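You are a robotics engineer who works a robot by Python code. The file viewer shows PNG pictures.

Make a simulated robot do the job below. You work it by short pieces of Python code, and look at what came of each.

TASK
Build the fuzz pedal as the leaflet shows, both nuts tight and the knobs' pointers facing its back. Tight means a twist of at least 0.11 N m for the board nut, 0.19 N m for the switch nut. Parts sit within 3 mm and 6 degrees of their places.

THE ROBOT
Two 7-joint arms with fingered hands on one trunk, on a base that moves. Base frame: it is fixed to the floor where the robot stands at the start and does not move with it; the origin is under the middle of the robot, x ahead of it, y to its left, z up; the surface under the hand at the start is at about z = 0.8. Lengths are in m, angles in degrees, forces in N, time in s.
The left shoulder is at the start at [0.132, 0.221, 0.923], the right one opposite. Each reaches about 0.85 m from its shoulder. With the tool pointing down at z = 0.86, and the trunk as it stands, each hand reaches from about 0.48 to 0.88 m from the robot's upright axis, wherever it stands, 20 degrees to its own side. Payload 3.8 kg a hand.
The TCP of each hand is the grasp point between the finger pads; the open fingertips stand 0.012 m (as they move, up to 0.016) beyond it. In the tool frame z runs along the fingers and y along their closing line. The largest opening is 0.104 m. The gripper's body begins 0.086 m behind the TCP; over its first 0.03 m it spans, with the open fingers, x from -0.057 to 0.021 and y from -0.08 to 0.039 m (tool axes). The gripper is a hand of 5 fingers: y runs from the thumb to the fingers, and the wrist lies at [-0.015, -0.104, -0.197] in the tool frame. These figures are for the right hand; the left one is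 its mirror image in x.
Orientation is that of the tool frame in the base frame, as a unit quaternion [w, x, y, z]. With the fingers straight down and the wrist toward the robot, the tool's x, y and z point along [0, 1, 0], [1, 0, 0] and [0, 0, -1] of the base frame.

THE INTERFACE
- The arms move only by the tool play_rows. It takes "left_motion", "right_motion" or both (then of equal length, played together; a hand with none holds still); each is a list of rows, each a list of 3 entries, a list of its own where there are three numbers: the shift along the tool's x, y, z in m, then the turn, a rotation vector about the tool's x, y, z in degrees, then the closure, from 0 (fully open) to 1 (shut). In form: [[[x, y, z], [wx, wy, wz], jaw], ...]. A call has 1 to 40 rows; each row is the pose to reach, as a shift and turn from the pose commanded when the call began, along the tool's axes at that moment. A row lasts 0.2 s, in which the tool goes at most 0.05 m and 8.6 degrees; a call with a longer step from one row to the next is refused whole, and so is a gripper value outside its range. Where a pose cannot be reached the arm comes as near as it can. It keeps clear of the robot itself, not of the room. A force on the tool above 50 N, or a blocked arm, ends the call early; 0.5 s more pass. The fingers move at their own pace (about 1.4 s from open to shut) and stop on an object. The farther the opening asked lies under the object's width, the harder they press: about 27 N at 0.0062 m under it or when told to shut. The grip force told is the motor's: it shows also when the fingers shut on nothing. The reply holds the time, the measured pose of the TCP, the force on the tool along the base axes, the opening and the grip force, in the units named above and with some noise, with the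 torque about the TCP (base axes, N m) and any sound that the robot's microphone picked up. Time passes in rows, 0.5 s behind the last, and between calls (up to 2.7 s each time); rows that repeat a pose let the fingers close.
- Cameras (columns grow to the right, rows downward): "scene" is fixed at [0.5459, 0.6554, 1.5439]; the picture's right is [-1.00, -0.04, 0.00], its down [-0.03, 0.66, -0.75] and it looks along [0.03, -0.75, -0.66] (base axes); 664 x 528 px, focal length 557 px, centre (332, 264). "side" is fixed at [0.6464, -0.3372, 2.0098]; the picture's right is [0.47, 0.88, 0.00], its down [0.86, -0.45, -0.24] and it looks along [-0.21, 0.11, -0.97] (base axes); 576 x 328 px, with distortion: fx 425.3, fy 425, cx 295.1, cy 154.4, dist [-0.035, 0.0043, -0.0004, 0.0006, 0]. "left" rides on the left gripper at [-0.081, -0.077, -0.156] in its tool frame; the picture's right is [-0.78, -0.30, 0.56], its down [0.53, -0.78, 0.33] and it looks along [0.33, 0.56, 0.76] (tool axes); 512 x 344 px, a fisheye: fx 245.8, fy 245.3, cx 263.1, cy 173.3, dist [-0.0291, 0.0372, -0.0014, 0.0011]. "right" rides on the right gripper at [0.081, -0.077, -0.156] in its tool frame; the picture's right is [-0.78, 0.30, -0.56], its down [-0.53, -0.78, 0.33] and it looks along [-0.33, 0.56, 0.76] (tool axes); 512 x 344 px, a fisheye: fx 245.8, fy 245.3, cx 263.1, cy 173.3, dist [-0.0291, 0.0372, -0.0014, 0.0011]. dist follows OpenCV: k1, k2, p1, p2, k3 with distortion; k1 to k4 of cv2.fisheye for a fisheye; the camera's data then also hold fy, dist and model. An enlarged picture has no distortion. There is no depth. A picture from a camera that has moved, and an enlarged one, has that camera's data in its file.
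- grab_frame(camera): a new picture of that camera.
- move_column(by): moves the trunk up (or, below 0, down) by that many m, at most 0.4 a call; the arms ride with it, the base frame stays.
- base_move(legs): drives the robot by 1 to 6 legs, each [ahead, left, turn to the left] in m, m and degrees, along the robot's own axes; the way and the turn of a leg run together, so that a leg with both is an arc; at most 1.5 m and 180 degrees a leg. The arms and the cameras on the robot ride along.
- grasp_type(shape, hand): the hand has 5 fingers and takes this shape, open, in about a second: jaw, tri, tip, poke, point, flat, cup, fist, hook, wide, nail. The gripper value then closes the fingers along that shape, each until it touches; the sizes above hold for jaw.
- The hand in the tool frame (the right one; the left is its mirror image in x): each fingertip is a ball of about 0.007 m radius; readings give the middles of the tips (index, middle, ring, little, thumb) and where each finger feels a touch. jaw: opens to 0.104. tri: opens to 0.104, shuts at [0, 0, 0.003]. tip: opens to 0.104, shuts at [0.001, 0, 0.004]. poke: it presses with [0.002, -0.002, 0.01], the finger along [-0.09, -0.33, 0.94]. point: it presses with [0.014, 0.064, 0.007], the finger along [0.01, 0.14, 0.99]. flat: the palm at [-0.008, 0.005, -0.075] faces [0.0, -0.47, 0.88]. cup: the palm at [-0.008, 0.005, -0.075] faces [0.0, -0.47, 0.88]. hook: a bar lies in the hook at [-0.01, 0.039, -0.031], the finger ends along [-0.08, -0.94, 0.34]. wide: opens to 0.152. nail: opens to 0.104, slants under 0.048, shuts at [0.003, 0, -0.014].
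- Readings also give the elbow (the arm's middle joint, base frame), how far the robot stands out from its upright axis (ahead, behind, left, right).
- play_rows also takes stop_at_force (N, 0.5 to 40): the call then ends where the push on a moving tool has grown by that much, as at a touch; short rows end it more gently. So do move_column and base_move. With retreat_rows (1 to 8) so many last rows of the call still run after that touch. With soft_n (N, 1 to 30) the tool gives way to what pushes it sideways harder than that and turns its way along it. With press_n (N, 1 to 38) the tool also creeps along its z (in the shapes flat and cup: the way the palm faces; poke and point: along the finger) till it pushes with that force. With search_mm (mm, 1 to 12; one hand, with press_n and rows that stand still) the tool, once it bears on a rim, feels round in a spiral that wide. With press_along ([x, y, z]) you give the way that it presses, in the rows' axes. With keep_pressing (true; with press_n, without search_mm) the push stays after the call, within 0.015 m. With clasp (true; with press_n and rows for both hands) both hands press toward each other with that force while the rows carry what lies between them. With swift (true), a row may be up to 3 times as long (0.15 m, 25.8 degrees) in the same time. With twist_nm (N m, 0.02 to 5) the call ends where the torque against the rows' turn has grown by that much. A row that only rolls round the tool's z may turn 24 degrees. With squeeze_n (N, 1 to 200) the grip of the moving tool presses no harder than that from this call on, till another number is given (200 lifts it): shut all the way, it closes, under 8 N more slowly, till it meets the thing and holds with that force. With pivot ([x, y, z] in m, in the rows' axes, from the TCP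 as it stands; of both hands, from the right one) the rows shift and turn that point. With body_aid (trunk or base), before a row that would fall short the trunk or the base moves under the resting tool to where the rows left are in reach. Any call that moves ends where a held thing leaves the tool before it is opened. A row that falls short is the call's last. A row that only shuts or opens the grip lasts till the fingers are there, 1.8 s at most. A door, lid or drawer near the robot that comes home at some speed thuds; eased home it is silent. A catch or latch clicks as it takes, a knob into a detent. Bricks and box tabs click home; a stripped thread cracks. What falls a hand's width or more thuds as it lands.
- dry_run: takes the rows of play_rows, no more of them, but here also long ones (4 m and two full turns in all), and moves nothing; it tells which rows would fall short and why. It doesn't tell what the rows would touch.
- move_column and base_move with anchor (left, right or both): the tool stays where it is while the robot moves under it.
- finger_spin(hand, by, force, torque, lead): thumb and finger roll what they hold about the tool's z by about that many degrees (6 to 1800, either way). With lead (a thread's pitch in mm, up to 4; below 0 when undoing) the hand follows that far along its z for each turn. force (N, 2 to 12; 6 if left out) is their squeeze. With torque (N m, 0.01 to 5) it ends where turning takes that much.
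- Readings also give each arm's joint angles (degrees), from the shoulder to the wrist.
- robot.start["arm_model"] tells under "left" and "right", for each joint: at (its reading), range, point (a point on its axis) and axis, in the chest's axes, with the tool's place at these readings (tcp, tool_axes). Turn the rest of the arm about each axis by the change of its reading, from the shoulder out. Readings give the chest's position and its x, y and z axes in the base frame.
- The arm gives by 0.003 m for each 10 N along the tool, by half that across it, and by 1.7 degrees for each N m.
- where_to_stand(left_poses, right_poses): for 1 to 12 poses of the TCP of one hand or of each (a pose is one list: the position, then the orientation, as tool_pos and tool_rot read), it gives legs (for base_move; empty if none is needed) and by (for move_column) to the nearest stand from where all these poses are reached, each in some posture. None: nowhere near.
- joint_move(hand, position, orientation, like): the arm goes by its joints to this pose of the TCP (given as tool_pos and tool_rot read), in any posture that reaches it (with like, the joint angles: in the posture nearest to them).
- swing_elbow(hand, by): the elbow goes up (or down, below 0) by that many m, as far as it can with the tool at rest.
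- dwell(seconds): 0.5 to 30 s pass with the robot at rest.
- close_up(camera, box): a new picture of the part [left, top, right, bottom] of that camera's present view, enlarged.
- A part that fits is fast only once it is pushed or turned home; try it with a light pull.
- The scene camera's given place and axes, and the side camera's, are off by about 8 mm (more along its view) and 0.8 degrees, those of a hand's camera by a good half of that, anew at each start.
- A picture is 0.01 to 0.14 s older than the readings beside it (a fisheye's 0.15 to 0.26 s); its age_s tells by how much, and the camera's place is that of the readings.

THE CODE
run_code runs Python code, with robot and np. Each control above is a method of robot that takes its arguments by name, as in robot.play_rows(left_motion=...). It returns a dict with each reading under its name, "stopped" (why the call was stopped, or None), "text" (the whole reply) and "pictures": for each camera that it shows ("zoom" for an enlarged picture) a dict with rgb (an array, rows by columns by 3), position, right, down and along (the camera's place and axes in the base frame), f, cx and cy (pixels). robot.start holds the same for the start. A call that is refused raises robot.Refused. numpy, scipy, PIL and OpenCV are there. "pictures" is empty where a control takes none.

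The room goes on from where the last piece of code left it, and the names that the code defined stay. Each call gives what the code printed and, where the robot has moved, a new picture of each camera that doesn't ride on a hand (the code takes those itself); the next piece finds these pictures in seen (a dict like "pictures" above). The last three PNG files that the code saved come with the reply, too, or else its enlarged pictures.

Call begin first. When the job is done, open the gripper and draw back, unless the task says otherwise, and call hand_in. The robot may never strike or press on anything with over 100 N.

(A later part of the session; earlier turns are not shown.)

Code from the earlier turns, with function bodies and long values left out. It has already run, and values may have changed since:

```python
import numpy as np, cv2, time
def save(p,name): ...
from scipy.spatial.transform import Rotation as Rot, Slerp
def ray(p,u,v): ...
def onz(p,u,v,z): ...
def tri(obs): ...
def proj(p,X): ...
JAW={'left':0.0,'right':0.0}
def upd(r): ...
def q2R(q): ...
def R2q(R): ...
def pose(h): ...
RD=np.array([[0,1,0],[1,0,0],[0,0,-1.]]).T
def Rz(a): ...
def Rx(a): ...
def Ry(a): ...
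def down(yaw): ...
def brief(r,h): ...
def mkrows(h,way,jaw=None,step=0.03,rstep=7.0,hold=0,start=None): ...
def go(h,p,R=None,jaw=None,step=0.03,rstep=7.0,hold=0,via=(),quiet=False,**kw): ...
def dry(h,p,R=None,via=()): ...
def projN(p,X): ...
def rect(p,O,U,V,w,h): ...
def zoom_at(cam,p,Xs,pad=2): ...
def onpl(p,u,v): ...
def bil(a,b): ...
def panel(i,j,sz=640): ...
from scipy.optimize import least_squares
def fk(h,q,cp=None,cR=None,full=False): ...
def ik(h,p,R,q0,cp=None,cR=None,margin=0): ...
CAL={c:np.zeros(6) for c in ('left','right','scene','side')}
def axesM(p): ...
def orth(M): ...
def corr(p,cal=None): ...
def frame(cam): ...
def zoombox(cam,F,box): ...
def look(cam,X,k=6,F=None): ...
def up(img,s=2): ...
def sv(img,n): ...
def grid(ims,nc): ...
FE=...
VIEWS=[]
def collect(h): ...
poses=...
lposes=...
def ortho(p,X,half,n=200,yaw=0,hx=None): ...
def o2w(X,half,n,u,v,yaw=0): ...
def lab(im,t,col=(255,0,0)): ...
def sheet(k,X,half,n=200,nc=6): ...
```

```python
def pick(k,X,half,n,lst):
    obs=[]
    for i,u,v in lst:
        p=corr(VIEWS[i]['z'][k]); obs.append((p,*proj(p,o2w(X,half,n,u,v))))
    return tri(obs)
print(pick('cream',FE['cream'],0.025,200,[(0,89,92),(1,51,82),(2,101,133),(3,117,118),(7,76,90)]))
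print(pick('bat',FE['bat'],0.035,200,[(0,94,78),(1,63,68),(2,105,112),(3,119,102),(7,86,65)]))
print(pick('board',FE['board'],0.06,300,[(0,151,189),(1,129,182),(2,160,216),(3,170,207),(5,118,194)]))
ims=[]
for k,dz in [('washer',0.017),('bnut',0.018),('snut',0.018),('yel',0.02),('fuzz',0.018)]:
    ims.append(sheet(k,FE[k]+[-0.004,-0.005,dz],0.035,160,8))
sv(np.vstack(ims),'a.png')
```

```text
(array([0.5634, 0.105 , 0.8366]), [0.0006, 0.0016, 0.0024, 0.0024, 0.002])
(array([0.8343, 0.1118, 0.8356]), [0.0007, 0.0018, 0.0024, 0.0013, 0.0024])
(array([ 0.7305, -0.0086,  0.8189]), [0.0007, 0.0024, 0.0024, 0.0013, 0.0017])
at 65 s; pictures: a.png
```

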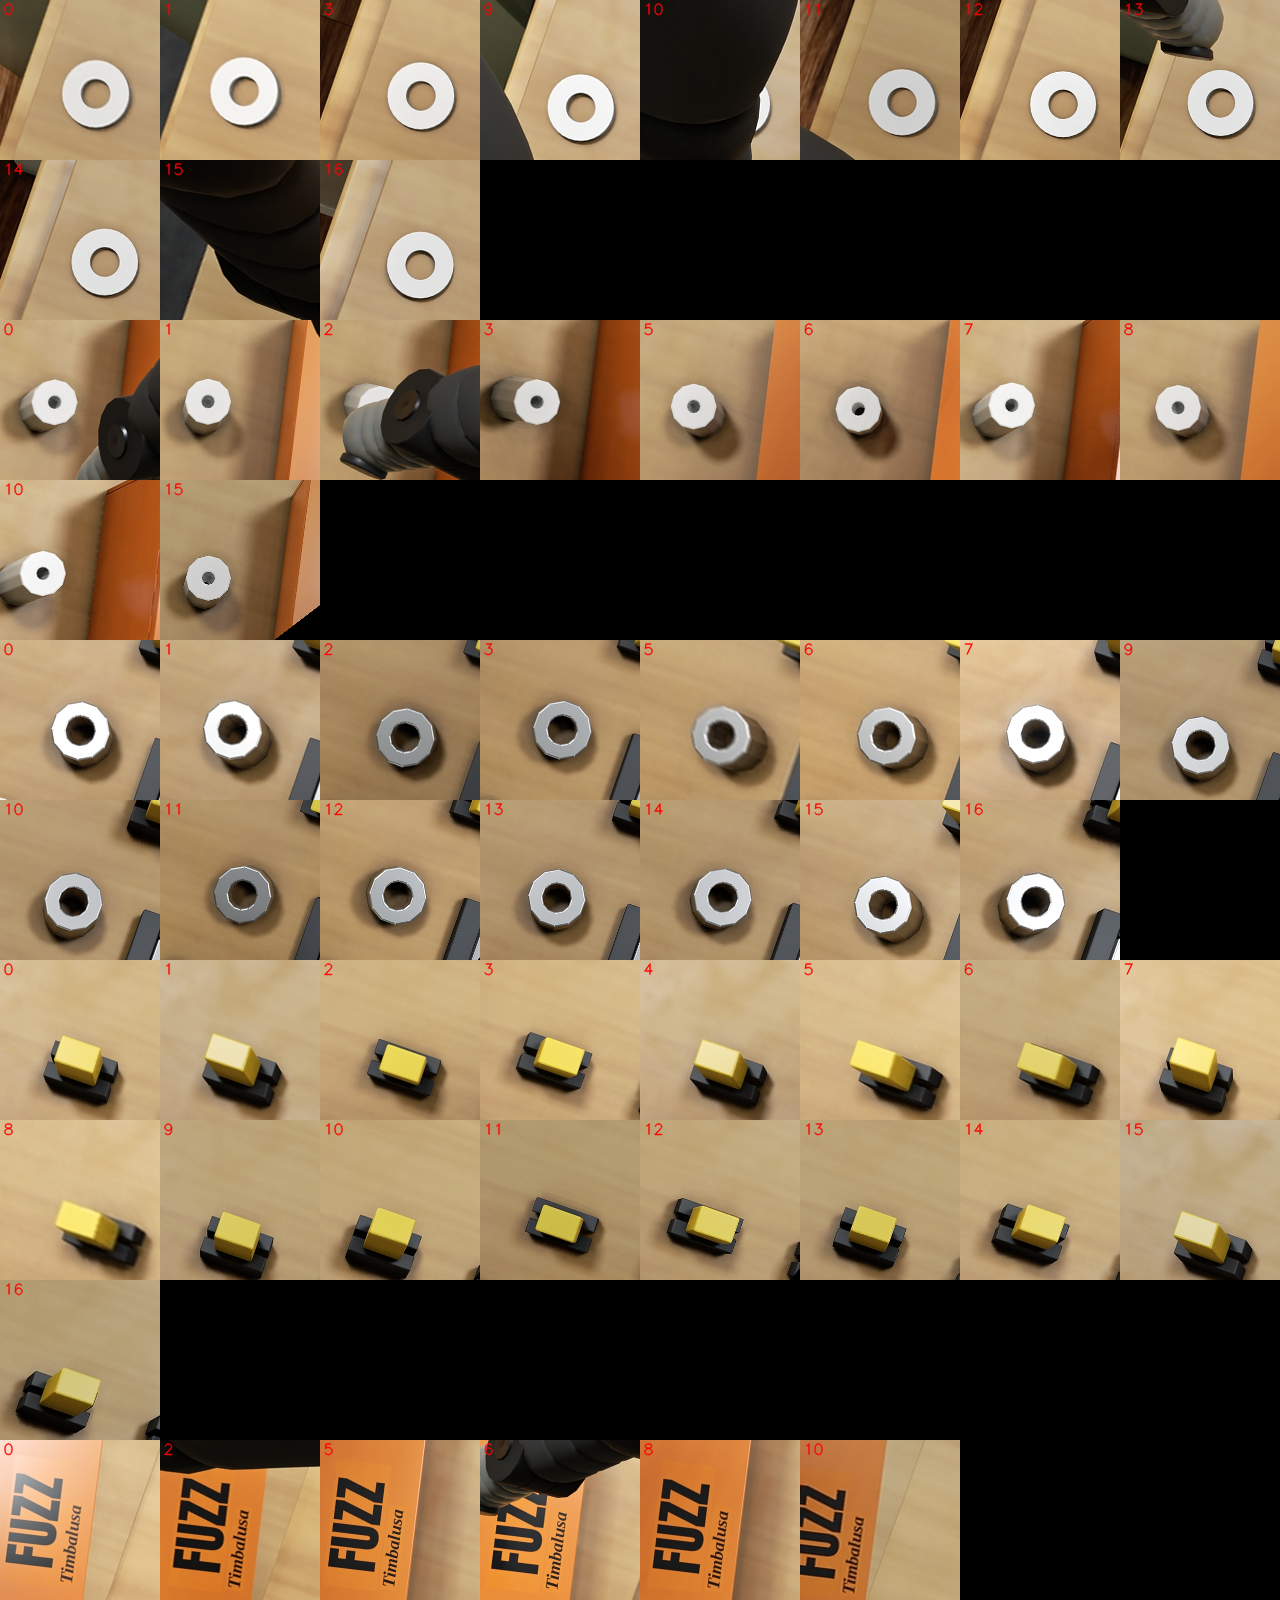

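```python
RES=0.00015
def patch(p,X,half,ch):
    n=int(round(2*half/RES))//2*2; im=ortho(p,X,n*RES/2,n).astype(np.float32)
    return (im[...,ch] if ch is not None else im.mean(2))
def match(T,p,X,srch,ch):
    half=T.shape[0]*RES/2+srch; I=patch(p,X,half,ch)
    m=cv2.matchTemplate(I,T,cv2.TM_CCOEFF_NORMED); _,mx,_,(u,v)=cv2.minMaxLoc(m)
    if u in(0,m.shape[1]-1) or v in (0,m.shape[0]-1): return None,0
    du=0.5*(m[v,u-1]-m[v,u+1])/(m[v,u-1]-2*m[v,u]+m[v,u+1]); dv=0.5*(m[v-1,u]-m[v+1,u])/(m[v-1,u]-2*m[v,u]+m[v+1,u])
    c=(m.shape[0]-1)/2
    return np.array(X)+np.array([-(v+dv-c)*RES,-(u+du-c)*RES,0]),mx
def w0(k,dz,u,v): return o2w(FE[k]+[-0.004,-0.005,dz],0.035,160,u,v)
# name: (zoom key, X, half, ref view, channel)
TR={'cream':['cream',np.array([0.5634,0.105,0.8366]),0.0045,3,None],
 'bat':['bat',np.array([0.8343,0.1118,0.8356]),0.0075,12,0],
 'washer':['washer',w0('washer',0.017,101,96)+[0,0,0.004],0.016,12,2],
 'bnut':['bnut',w0('bnut',0.018,39,86)+[0,0,0.003],0.007,6,2],
 'snut':['snut',w0('snut',0.018,82,89)+[0,0,0.003],0.010,3,2],
 'fuzz':['fuzz',w0('fuzz',0.018,36,80),0.012,5,0]}
def track(srch):
    OB=[]
    for n,(k,X,half,ref,ch) in TR.items():
        T=patch(corr(VIEWS[ref]['z'][k]),X,half,ch)
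        for i,v in enumerate(VIEWS):
            if k not in v['z']: continue
            p=corr(v['z'][k]); Y,s=match(T,p,X,srch,ch)
            if s>0.8: OB.append((n,i,v['z'][k],proj(p,Y),s))
    return OB
def bundle(OB,prior=True):
    names=list(TR)
    def res(x):
        cal={'left':x[:6],'right':x[6:12]}; out=[]
        for n,i,z,uv,s in OB:
            p=corr(z,cal[VIEWS[i]['cam']]); X=x[12+3*names.index(n):][:3]
            out.append((proj(p,X)-uv)/p['f']*((X-p['position'])@p['along'])*1000)
        return np.r_[np.ravel(out),x[:3]/0.01*0.2,x[3:6]/0.005*0.2,x[6:9]/0.01*0.2,x[9:12]/0.005*0.2]
    x0=np.r_[CAL['left'],CAL['right'],np.ravel([TR[n][1] for n in names])]
    s=least_squares(res,x0,loss='soft_l1',f_scale=0.4,x_scale=0.001)
    CAL['left'],CAL['right']=s.x[:6],s.x[6:12]
    for j,n in enumerate(names): TR[n][1]=s.x[12+3*j:15+3*j]
    return s.fun[:-12].reshape(-1,2)
for srch in (0.009,0.004):
    OB=track(srch); e=bundle(OB); print(len(OB),'rms mm',np.sqrt((e**2).mean()),np.median(np.abs(e)))
print(CAL); print({n:t[1] for n,t in TR.items()})
for i in range(len(VIEWS)):
    print(i,[(o[0],*np.round(ee,2).tolist()) for o,ee in zip(OB,e) if o[1]==i])
```

```text
65 rms mm 1.154509148072496 0.3217079143257423
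65 rms mm 0.6469606486477518 0.3314769562977976
{'left': array([-0.0042,  0.0022,  0.0083, -0.0032, -0.003 , -0.0006]), 'right': array([-0.0043, -0.0042,  0.0091, -0.0025,  0.002 ,  0.0001]), 'scene': array([0., 0., 0., 0., 0., 0.]), 'side': array([0., 0., 0., 0., 0., 0.])}
{'cream': array([0.559 , 0.1081, 0.832 ]), 'bat': array([0.8401, 0.1115, 0.8305]), 'washer': array([0.6589, 0.2244, 0.8146]), 'bnut': array([ 0.5598, -0.1309,  0.8243]), 'snut': array([0.5996, 0.0712, 0.8214]), 'fuzz': array([ 0.5126, -0.2369,  0.8423])}
0 [('cream', -0.67, -0.02), ('bat', -0.47, -0.13), ('washer', -0.24, 0.13), ('bnut', -0.28, 0.2), ('snut', -0.46, -0.19), ('fuzz', 0.03, 0.34)]
1 [('cream', 0.15, 0.33), ('bat', 0.11, -0.42), ('washer', 0.26, 0.3), ('bnut', -0.14, 0.3), ('snut', 0.21, 0.13)]
2 [('cream', -0.25, -0.25), ('bat', 0.43, 0.13), ('snut', -0.49, -0.35), ('fuzz', -0.69, -0.41)]
3 [('cream', -0.22, 1.08), ('bat', 0.06, -0.09), ('washer', -0.28, 0.39), ('bnut', 0.22, 0.09), ('snut', -0.04, 0.61)]
4 [('bat', 0.42, 0.11)]
5 [('bnut', 0.16, 0.28), ('snut', -0.19, -0.25), ('fuzz', -0.01, 0.09)]
6 [('bat', -0.37, 0.38), ('bnut', 0.91, -0.74), ('snut', 0.6, 0.04), ('fuzz', 0.57, -1.0)]
7 [('cream', 1.19, 0.26), ('bat', 1.21, -0.37), ('bnut', 0.25, -0.34), ('snut', 1.15, -0.07)]
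8 [('bnut', -0.8, -0.28), ('fuzz', -0.91, -0.69)]
9 [('cream', -0.85, -0.84), ('bat', -0.72, -0.06), ('washer', -0.21, -0.79), ('snut', -1.09, -0.73)]
10 [('cream', 1.54, 0.13), ('bnut', 1.54, 0.43), ('snut', 1.3, 0.01), ('fuzz', 1.65, -0.02)]
11 [('cream', 0.07, 0.68), ('bat', 0.03, 0.08), ('washer', 0.12, 0.42), ('snut', 0.03, 0.66)]
12 [('cream', 0.36, 1.02), ('bat', 0.22, -0.25), ('washer', -0.17, 0.2), ('snut', 0.26, 0.81)]
13 [('bat', 1.72, -0.98), ('washer', 1.36, -0.75), ('snut', 1.55, -0.13)]
14 [('cream', -1.18, -0.04), ('bat', -1.01, 1.22), ('washer', -0.48, 0.33), ('snut', -1.59, 0.04)]
15 [('cream', 0.14, -1.13), ('bat', 0.68, 0.01), ('bnut', -0.42, -0.01), ('snut', 0.29, -0.69)]
16 [('cream', -1.2, -0.17), ('bat', -0.16, 0.36), ('washer', -0.37, -0.48), ('snut', -1.44, 0.1)]
at 65 s; pictures: none, as the robot has not moved
```

```python
def corr(p,cal=None,dv=None):
    cam,pp,Rp=p['par']; c=CAL[cam] if cal is None else cal
    Rt=Rp@Rot.from_rotvec(c[:3]).as_matrix(); M=Rt@Rp.T@orth(p['M0']); pos=pp+Rp@c[3:]
    dv=p.get('dv') if dv is None else dv
    if dv is not None:
        M=Rot.from_rotvec(dv[:3]).as_matrix()@M; pos=pos+dv[3:]
    q=dict(p); q['position']=pos; q['right'],q['down'],q['along']=M.T
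    return q
def bundle2(OB):
    names=list(TR); nv=len(VIEWS); a=12+3*len(names)
    def res(x):
        cal={'left':x[:6],'right':x[6:12]}; out=[]
        for n,i,z,uv,s in OB:
            p=corr(z,cal[VIEWS[i]['cam']],x[a+6*i:a+6*i+6]); X=x[12+3*names.index(n):][:3]
            out.append((proj(p,X)-uv)/p['f']*((X-p['position'])@p['along'])/0.00008)
        return np.r_[np.ravel(out),x[:3]/0.01,x[3:6]/0.005,x[6:9]/0.01,x[9:12]/0.005,(x[a:].reshape(-1,6)/[.002,.002,.002,.0006,.0006,.0006]).ravel()]
    x0=np.r_[CAL['left'],CAL['right'],np.ravel([TR[n][1] for n in names]),np.ravel([v.get('dv',np.zeros(6)) for v in VIEWS])]
    s=least_squares(res,x0,loss='soft_l1',f_scale=2,x_scale=0.001,max_nfev=15)
    CAL['left'],CAL['right']=s.x[:6],s.x[6:12]
    for j,n in enumerate(names): TR[n][1]=s.x[12+3*j:15+3*j]
    for i,v in enumerate(VIEWS):
        v['dv']=s.x[a+6*i:a+6*i+6]
        for z in v['z'].values(): z['dv']=v['dv']
    return s.fun[:2*len(OB)].reshape(-1,2)*0.08
OB=track(0.003); e=bundle2(OB); print(np.sqrt((e**2).mean()),np.abs(e).max())
print(CAL); print({n:t[1] for n,t in TR.items()})
print(np.array([v['dv'] for v in VIEWS])*1000)
sv(grid([lab(ortho(corr(VIEWS[i]['z']['plate']),[0.525,-0.01,0.816],0.075,600,-21),i) for i in (0,1,7,9,10,15)],3),'a.png')
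```

```text
0.07603112680473777 0.411764495095627
{'left': array([-0.0041,  0.0026,  0.0085, -0.0032, -0.0031, -0.0003]), 'right': array([-0.0043, -0.0037,  0.0088, -0.0026,  0.0018, -0.0001]), 'scene': array([0., 0., 0., 0., 0., 0.]), 'side': array([0., 0., 0., 0., 0., 0.])}
{'cream': array([0.5582, 0.108 , 0.8317]), 'bat': array([0.841 , 0.1113, 0.8298]), 'washer': array([0.6588, 0.2251, 0.8144]), 'bnut': array([ 0.5602, -0.1314,  0.8255]), 'snut': array([0.5991, 0.071 , 0.8212]), 'fuzz': array([ 0.5123, -0.2367,  0.8429])}
[[-0.3269  0.5124 -0.1744 -0.2725  0.2771  0.33  ]
 [ 0.1704 -0.4229  0.0787 -0.0588 -0.3285 -0.1919]
 [ 0.2057  0.2372 -0.9827  0.3857  0.2245 -0.4243]
 [-0.0121 -0.0289  0.6098 -0.5764 -0.1467  0.8765]
 [-0.149  -0.0199 -0.2045  0.1462 -0.3902 -0.0722]
 [ 0.0487  0.0158 -0.5286 -0.1343  0.176  -0.0581]
 [-0.3919  0.0387  1.6429  0.5104 -0.3158 -0.3534]
 [ 0.2785 -0.9574 -0.2233  0.3182 -0.5353  0.2942]
 [ 0.4155  0.0222  0.1902  0.038   1.0863 -0.0763]
 [ 0.0143 -0.2979  0.7419  0.9611  0.4908 -0.1953]
 [-0.114   0.3812 -0.145  -1.1987 -0.2926 -0.0794]
 [-0.0339 -0.0603  0.1522 -0.5626 -0.5162  0.9287]
 [ 0.1535 -0.0505 -1.2505 -0.5296  0.3625  1.1949]
 [-0.2392  0.0841 -1.0523 -0.4595 -1.3022  0.3491]
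 [ 0.4161  0.3787  0.5888  0.0839  0.9682 -1.1291]
 [-0.1689  0.1804 -0.0635  0.6509  0.0866 -1.0309]
 [ 0.2519  0.0852  0.4046  0.8485  0.2722 -0.6084]]
at 65 s; pictures: a.png
```

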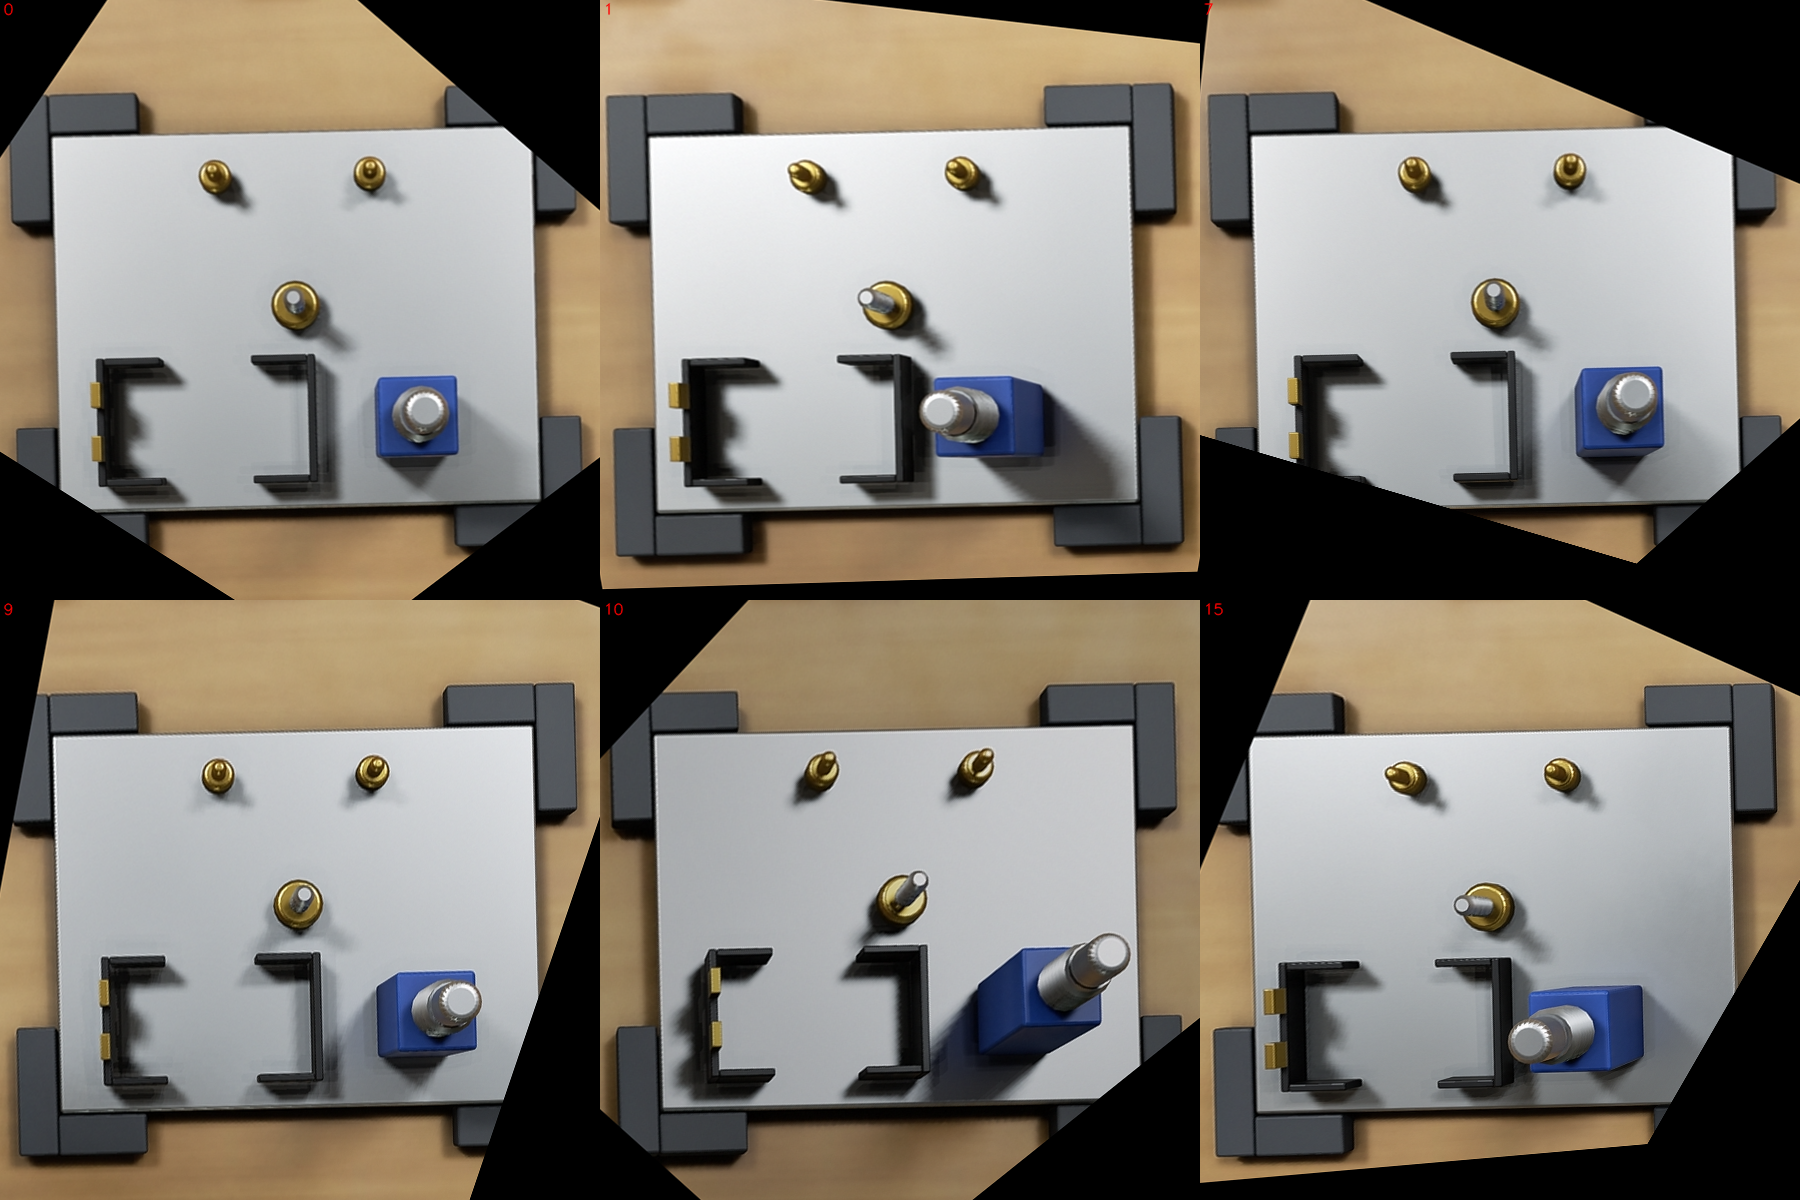

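```python
def pickY(k,X,half,n,yaw,lst):
    obs=[]
    for i,u,v in lst:
        p=corr(VIEWS[i]['z'][k]); obs.append((p,*proj(p,o2w(X,half,n,u,v,yaw))))
    return tri(obs)
A=('plate',[0.525,-0.01,0.816],0.075,600,-21)
PT={}
for n,l in {'cBL':[(0,52,137),(1,50,138),(7,52,136),(9,54,137),(10,55,137),(15,53,137)],
 'cBR':[(1,529,126),(9,532,126),(10,534,126),(15,529,126)],
 'cFL':[(1,58,512),(9,62,510),(10,62,510),(15,58,512)],
 'sw':[(0,426,409),(1,339,411),(7,435,391),(9,461,400),(10,510,353),(15,330,444)],
 'stud':[(0,293,298),(1,265,298),(7,293,290),(9,304,294),(10,319,279),(15,262,305)],
 'pinL':[(0,211,170),(1,192,170),(9,220,166),(10,231,157),(15,190,175)],
 'pinR':[(0,369,164),(1,350,165),(9,377,162),(10,389,153),(15,349,172)],
 'hBL':[(0,97,360),(1,82,360),(9,101,357),(10,107,351),(15,80,363)],
 'hBR':[(0,315,354),(1,300,354),(9,321,352),(10,327,345),(15,299,358)],
 'hFR':[(0,318,482),(1,303,482),(9,323,479),(10,329,473),(15,302,486)],
 'blueBR':[(0,456,376),(1,412,376),(7,462,367),(9,474,371),(10,499,347),(15,410,392)],
 'blueFL':[(0,378,457),(1,336,457),(7,385,448),(9,398,451),(10,423,426),(15,332,473)],
 'gold':[(0,95,395),(1,75,396),(9,103,393),(10,115,381),(15,71,402)]}.items():
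    PT[n],e=pickY(*A,l); print(n,PT[n],e)
d=PT['cBL']-PT['cBR']; PY=np.degrees(np.arctan2(-d[0],d[1])); print(PY,np.linalg.norm(d))
d=PT['cBL']-PT['cFL']; print(np.degrees(np.arctan2(d[1],d[0])),np.linalg.norm(d))
P0=(PT['cBR']+PT['cFL'])/2
for n in PT: print(n,(Rz(-PY)@(PT[n]-P0)*1000).round(1))
sv(grid([lab(ortho(corr(VIEWS[i]['z']['board']),[0.745,-0.008,0.814],0.07,600,-22),i) for i in (0,2,3,11,12,15)],3),'a.png')
```

```text
cBL [0.5846 0.0329 0.8171] [0.0002, 0.0004, 0.0002, 0.0001, 0.0002, 0.0004]
cBR [ 0.5443 -0.0792  0.8176] [0.0001, 0.0001, 0.0003, 0.0002]
cFL [0.4969 0.0644 0.8175] [0.0002, 0.0003, 0.0001, 0.0]
sw [ 0.4868 -0.0251  0.87  ] [0.0003, 0.0003, 0.0006, 0.0001, 0.0003, 0.0006]
stud [ 0.5234 -0.0083  0.8352] [0.0003, 0.0002, 0.0001, 0.0001, 0.0001, 0.0002]
pinL [ 0.5595 -0.0013  0.8299] [0.0002, 0.0002, 0.0004, 0.0, 0.0003]
pinR [ 0.547  -0.0368  0.8299] [0.0003, 0.0001, 0.0003, 0.0001, 0.0005]
hBL [0.5279 0.0416 0.8252] [0.0004, 0.0003, 0.0002, 0.0002, 0.0001]
hBR [ 0.51   -0.0085  0.826 ] [0.0002, 0.0002, 0.0002, 0.0002, 0.0001]
hFR [0.481  0.002  0.8256] [0.0003, 0.0003, 0.0003, 0.0003, 0.0001]
blueBR [ 0.492  -0.0363  0.8458] [0.0001, 0.0003, 0.0001, 0.0001, 0.0001, 0.0004]
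blueFL [ 0.4813 -0.0137  0.846 ] [0.0004, 0.0002, 0.0005, 0.0001, 0.0002, 0.0003]
gold [0.5192 0.0439 0.8304] [0.0, 0.0002, 0.0001, 0.0002, 0.0001]
-19.75810858540998 0.11914328567220711
-19.78163223485266 0.09316445262656393
cBL [46.6 59.6 -0.5]
cBR [ 46.6 -59.6   0. ]
cFL [-46.6  59.6  -0. ]
sw [-25.8 -28.1  52.4]
stud [ 2.9  0.1 17.6]
pinL [34.5 18.9 12.3]
pinR [ 34.7 -18.8  12.4]
hBL [-9.7 48.6  7.6]
hBR [-9.6 -4.6  8.4]
hFR [-40.5  -4.5   8. ]
blueBR [-17.2 -36.9  28.2]
blueFL [-34.9 -19.2  28.4]
gold [-18.7  47.8  12.8]
at 65 s; pictures: a.png
```

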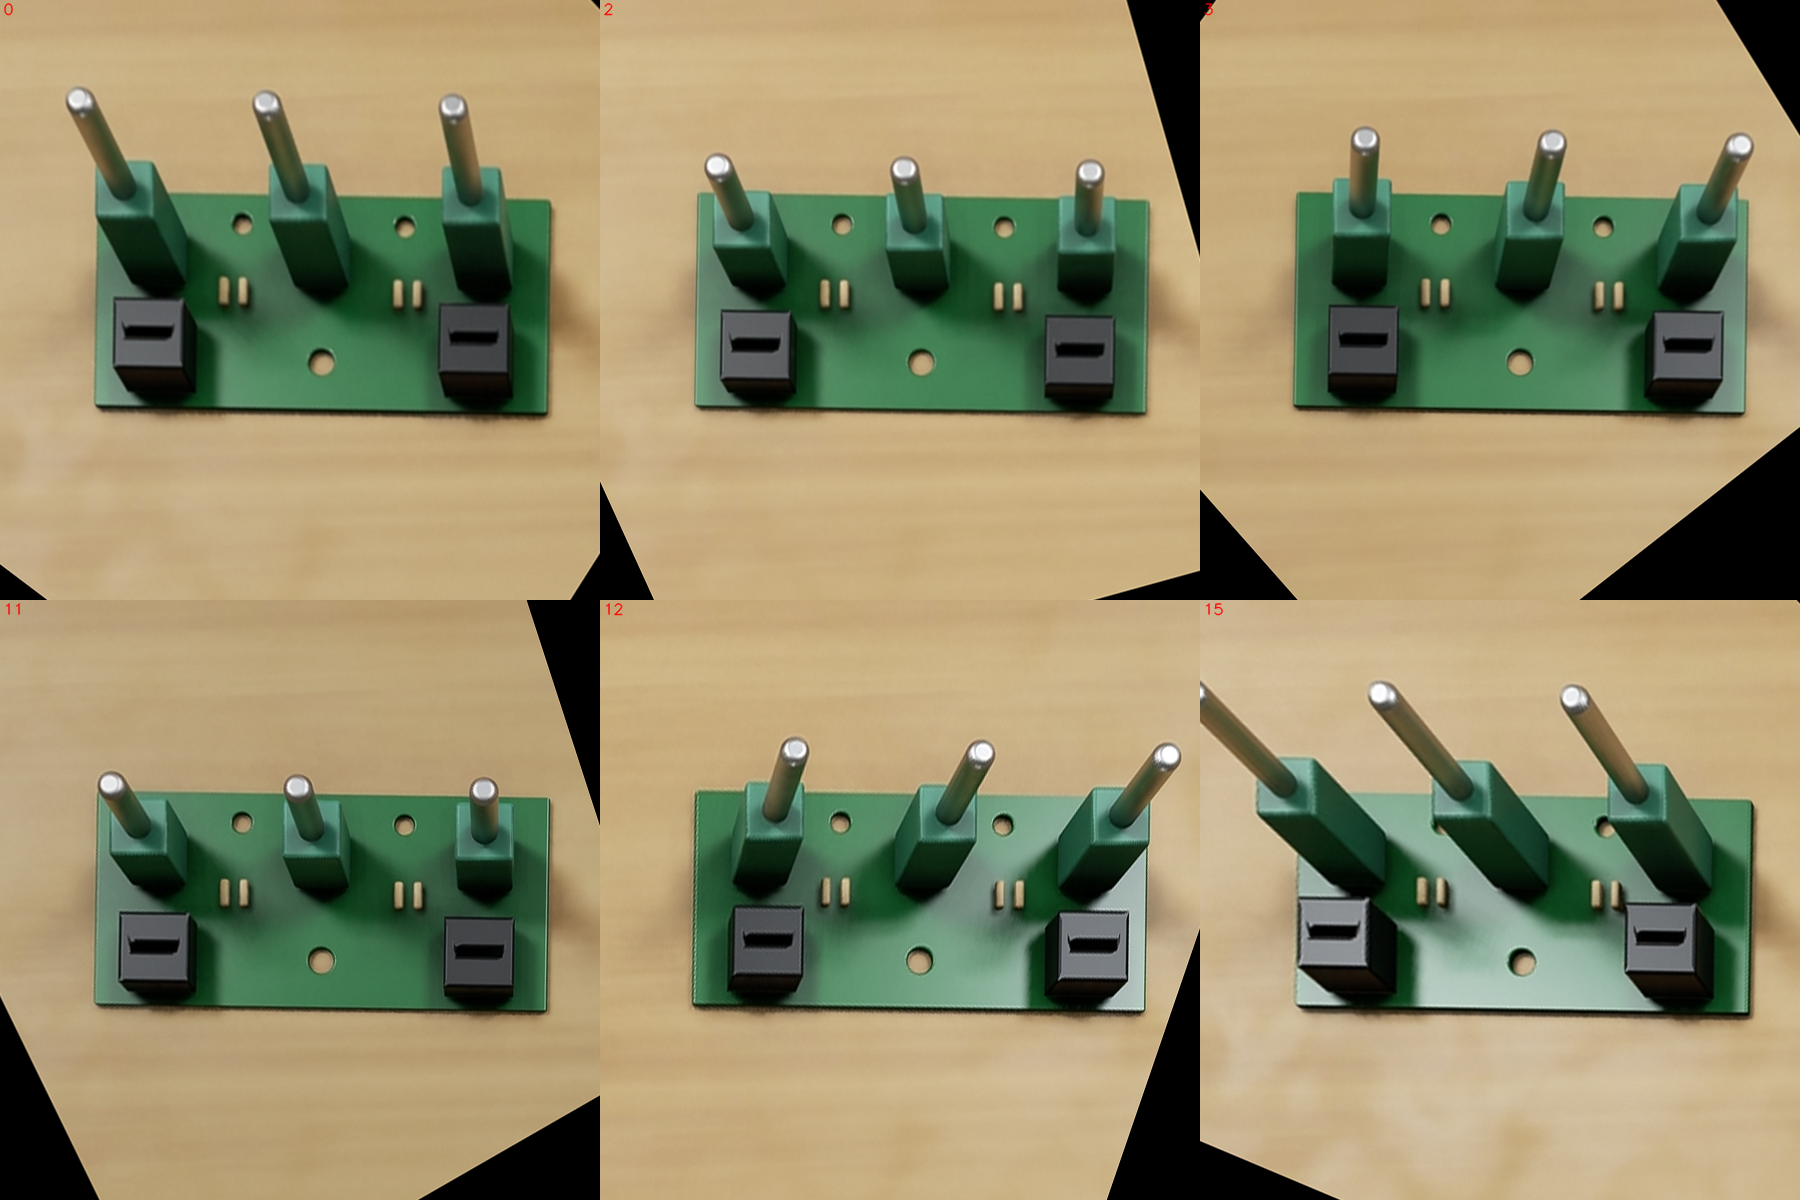

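```python
A=('board',[0.745,-0.008,0.814],0.07,600,-22)
BT={}
for n,l in {'FL':[(0,95,406),(2,95,405),(3,94,405),(11,95,404),(12,93,404),(15,96,406)],
 'FR':[(0,548,412),(2,546,412),(3,545,412),(11,547,411),(12,544,411),(15,549,412)],
 'BR':[(0,551,201),(2,549,200),(11,550,199),(15,552,201)],
 'hole':[(0,321,362),(2,320,361),(3,320,361),(11,321,360),(12,319,360),(15,321,362)],
 'hL':[(0,242,224),(2,242,224),(3,241,223),(11,242,222),(12,240,222)],
 'hR':[(0,405,227),(2,404,226),(3,403,226),(11,404,225),(12,402,224)],
 's1':[(0,79,100),(2,117,165),(3,165,139),(11,111,184),(12,195,149)],
 's2':[(0,266,103),(2,304,169),(3,353,142),(11,297,187),(12,382,152),(15,182,94)],
 's3':[(0,453,106),(2,490,172),(3,540,145),(11,483,190),(12,568,155),(15,373,98)],
 'potFL':[(0,269,221),(2,286,249),(3,305,237),(11,283,256),(12,319,242),(15,233,218)],
 'potFR':[(0,326,222),(2,343,250),(3,362,238),(11,340,257),(12,375,243),(15,290,219)],
 'slotL':[(0,148,331),(2,155,345),(3,163,340),(11,153,346),(12,168,340),(15,133,331)],
 'slotR':[(0,474,337),(2,480,350),(3,489,345),(11,479,351),(12,494,345),(15,460,336)]}.items():
    BT[n],e=pickY(*A,l); print(n,BT[n],e)
d=BT['s1']-BT['s3']; print(np.degrees(np.arctan2(-d[0],d[1])))
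d=BT['FL']-BT['FR']; BY=np.degrees(np.arctan2(-d[0],d[1])); print(BY,np.linalg.norm(d))
for n in BT: print(n,(Rz(-BY)@(BT[n]-BT['hole'])*1000).round(1))
sv(grid([lab(ortho(corr(VIEWS[i]['z']['bat']),TR['bat'][1],0.04,400,0),i) for i in (2,3,7,11,12,16)],3),'a.png')
sv(grid([lab(ortho(corr(VIEWS[i]['z'][k]),X,0.025,300,-20),i) for k,X in (('yel',[0.638,0.028,0.832]),('pur',[0.619,-0.027,0.832])) for i in (1,2,5,11,14,15)],6),'b.png')
```

```text
FL [0.7405 0.0456 0.8133] [0.0001, 0.0001, 0.0, 0.0001, 0.0002, 0.0001]
FR [ 0.6996 -0.0519  0.8129] [0.0002, 0.0002, 0.0001, 0.0001, 0.0002, 0.0001]
BR [ 0.7452 -0.0711  0.813 ] [0.0001, 0.0002, 0.0001, 0.0]
hole [ 0.7302 -0.0072  0.8134] [0.0001, 0.0001, 0.0001, 0.0002, 0.0002, 0.0002]
hL [ 0.7671 -0.0022  0.8132] [0.0001, 0.0003, 0.0001, 0.0001, 0.0002]
hR [ 0.7525 -0.0373  0.8129] [0.0, 0.0002, 0.0001, 0.0001, 0.0003]
s1 [0.7663 0.0187 0.8533] [0.0001, 0.0001, 0.0002, 0.0001, 0.0002]
s2 [ 0.7513 -0.0163  0.8534] [0.0001, 0.0003, 0.0002, 0.0002, 0.0003, 0.0]
s3 [ 0.7365 -0.0513  0.8533] [0.0002, 0.0003, 0.0001, 0.0003, 0.0003, 0.0002]
potFL [ 0.7482 -0.0081  0.8322] [0.0001, 0.0002, 0.0002, 0.0002, 0.0001, 0.0001]
potFR [ 0.7433 -0.0196  0.8321] [0.0001, 0.0003, 0.0002, 0.0002, 0.0001, 0.0002]
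slotL [0.7446 0.0268 0.8217] [0.0002, 0.0004, 0.0002, 0.0002, 0.0002, 0.0001]
slotR [ 0.7157 -0.0415  0.8217] [0.0001, 0.0003, 0.0002, 0.0002, 0.0002, 0.0001]
-23.00645181336057
-22.740025747831513 0.10572173528021102
FL [-10.9  52.7  -0.2]
FR [-10.9 -53.1  -0.6]
BR [ 38.6 -53.2  -0.5]
hole [0. 0. 0.]
hL [32.2 18.8 -0.3]
hR [ 32.2 -19.1  -0.6]
s1 [23.3 37.9 39.8]
s2 [23.  -0.3 39.9]
s3 [ 22.9 -38.2  39.9]
potFL [17.   6.1 18.7]
potFR [16.9 -6.4 18.7]
slotL [ 0.1 36.9  8.2]
slotR [ -0.1 -37.2   8.3]
at 65 s; pictures: a.png, b.png
```

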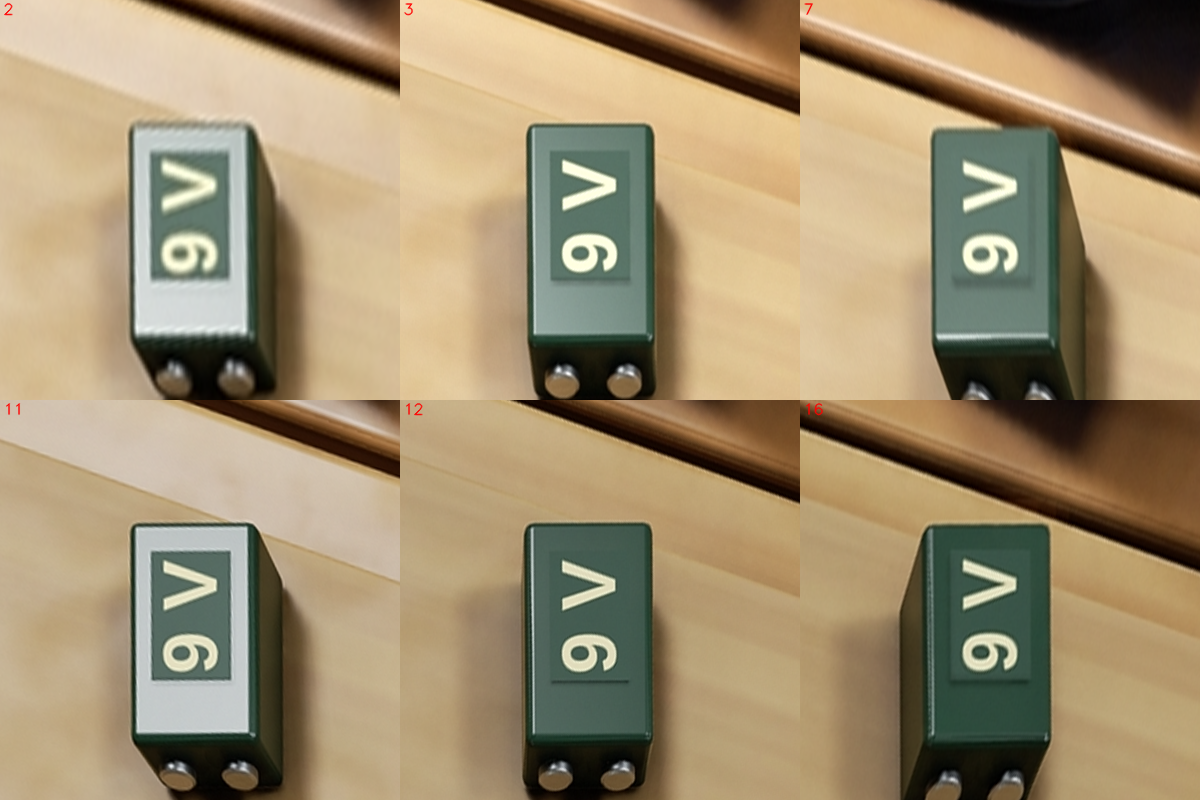

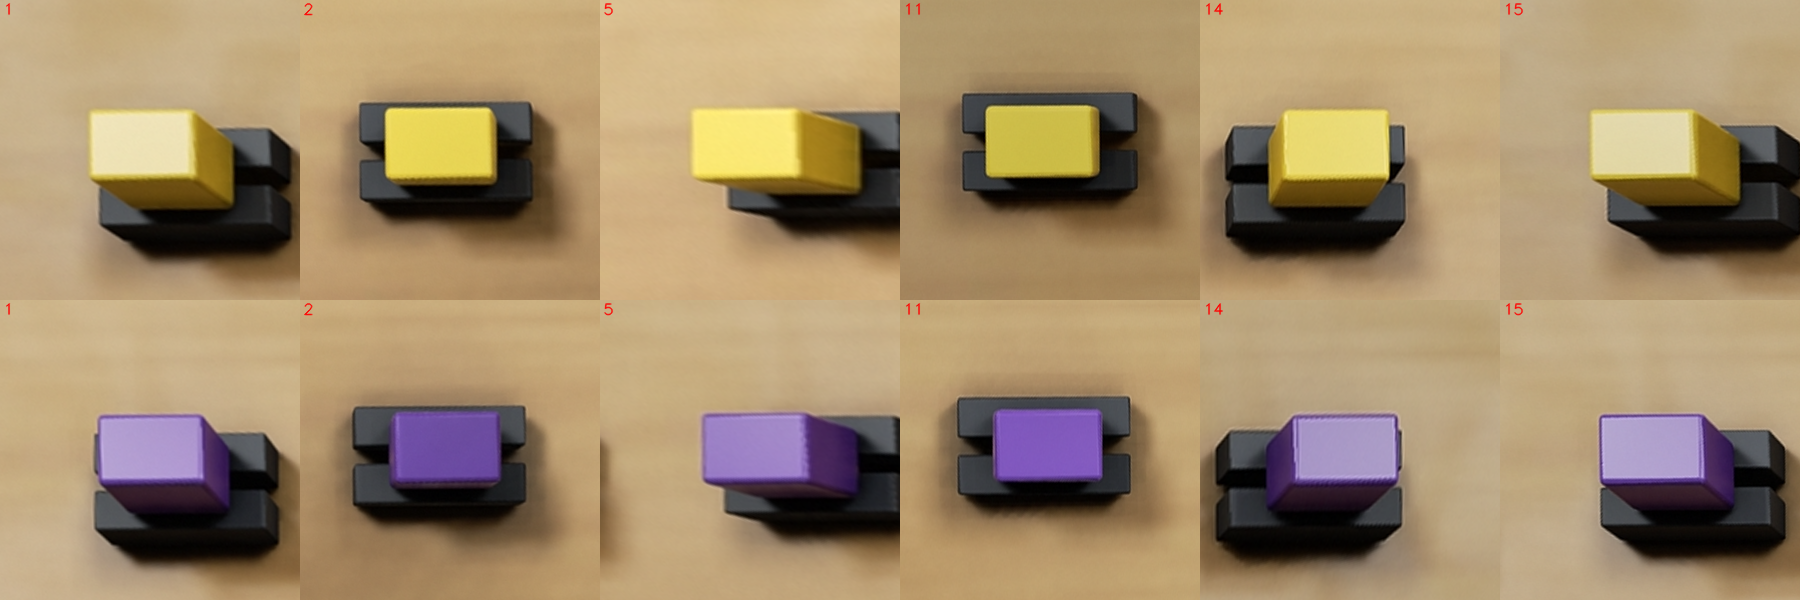

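```python
def jawto(h,j,n=1,**kw):
    JAW[h]=j
    return upd(robot.play_rows(**{h+'_motion':[[[0,0,0],[0,0,0],float(j)]]*n},**kw))
go('left',[0.60,0.17,0.98],down(0))
ims=[]
for sh in ('tip','nail','tri'):
    upd(robot.grasp_type(shape=sh,hand='left')); JAW['left']=0
    for j in (0.0,0.5,0.65,0.8,0.9):
        r=jawto('left',j,2); print(sh,j,r['left_opening'],(np.array(r['left_fingertips'])*1000).round(1).tolist())
        if j==0.8:
            ims.append(look('scene',pose('left')[0]+[-0.02,0,0.05],4)['rgb']); 
            ims.append(cv2.resize(frame('left')['rgb'],(664,528)))
sv(grid(ims,2),'a.png')
```

```text
t=66.4 left p=[0.6016 0.1682 0.9796] yaw=0.2 z_ax=[ 0.003  0.    -1.   ] F=[0.6, 0.2, 0.2] T=[0.05, 0.01, 0.02] open=0.1037 grip=0.0 stopped=None
tip 0.0 0.0986 [[-0.1, 58.3, 2.4], [9.4, -4.7, -47.5], [25.0, -7.0, -55.2], [35.6, -9.0, -61.9], [0.2, -59.9, 1.3]]
tip 0.5 0.052 [[0.3, 32.8, 4.2], [9.4, -4.7, -47.5], [24.2, -7.4, -56.7], [35.6, -9.0, -61.9], [0.1, -34.0, 2.7]]
tip 0.65 0.0375 [[-0.7, 25.2, 4.2], [9.4, -4.7, -47.5], [24.2, -7.4, -56.7], [36.0, -8.1, -62.1], [0.2, -25.9, 2.8]]
tip 0.8 0.018 [[-1.3, 17.0, 4.0], [9.4, -4.7, -47.5], [24.2, -7.4, -56.7], [37.2, -8.4, -61.3], [-0.2, -18.2, 3.0]]
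tip 0.9 0.01 [[-1.3, 9.7, 3.0], [8.9, -3.4, -47.8], [24.2, -7.4, -56.7], [37.2, -8.4, -61.3], [0.5, -11.2, 2.0]]
nail 0.0 0.0924 [[-0.4, 58.3, 2.4], [9.2, -4.2, -47.0], [25.4, -7.4, -54.9], [37.2, -8.4, -61.3], [-0.6, -58.7, 1.5]]
nail 0.5 0.0526 [[-1.2, 32.6, -10.7], [9.2, -4.2, -47.0], [25.4, -7.4, -54.9], [36.8, -7.9, -62.5], [0.1, -33.7, -11.0]]
nail 0.65 0.0367 [[-2.0, 25.2, -13.8], [9.2, -4.2, -47.0], [25.4, -7.4, -54.9], [36.8, -7.9, -62.5], [-1.1, -25.8, -15.1]]
nail 0.8 0.0206 [[-3.5, 17.6, -13.9], [9.2, -4.2, -47.0], [25.4, -7.4, -54.9], [36.8, -7.9, -62.5], [-2.4, -18.5, -15.1]]
nail 0.9 0.0102 [[-3.7, 12.6, -13.3], [9.2, -4.2, -47.0], [25.4, -7.4, -54.9], [36.8, -7.9, -62.5], [-2.9, -13.3, -14.9]]
tri 0.0 0.0985 [[-7.8, 56.5, 3.2], [7.8, 59.3, 4.3], [25.4, -7.4, -54.9], [36.8, -7.9, -62.5], [-0.6, -59.4, 1.9]]
tri 0.5 0.0522 [[-8.9, 32.9, 3.9], [8.9, 33.0, 3.6], [25.4, -7.4, -54.9], [36.8, -7.9, -62.5], [0.5, -34.2, 3.4]]
tri 0.65 0.0375 [[-8.9, 24.8, 4.3], [9.6, 25.9, 4.5], [25.4, -7.4, -54.9], [36.8, -7.9, -62.5], [0.1, -25.2, 2.6]]
tri 0.8 0.0222 [[-7.8, 17.3, 4.1], [9.0, 17.7, 3.3], [24.8, -6.6, -55.8], [36.8, -7.9, -62.5], [-0.4, -18.1, 1.7]]
tri 0.9 0.0091 [[-7.6, 10.7, 3.7], [8.8, 10.8, 2.9], [24.8, -6.6, -55.8], [36.8, -7.9, -62.5], [-0.4, -9.7, 2.1]]
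at 88 s; pictures: scene, side, a.png
```

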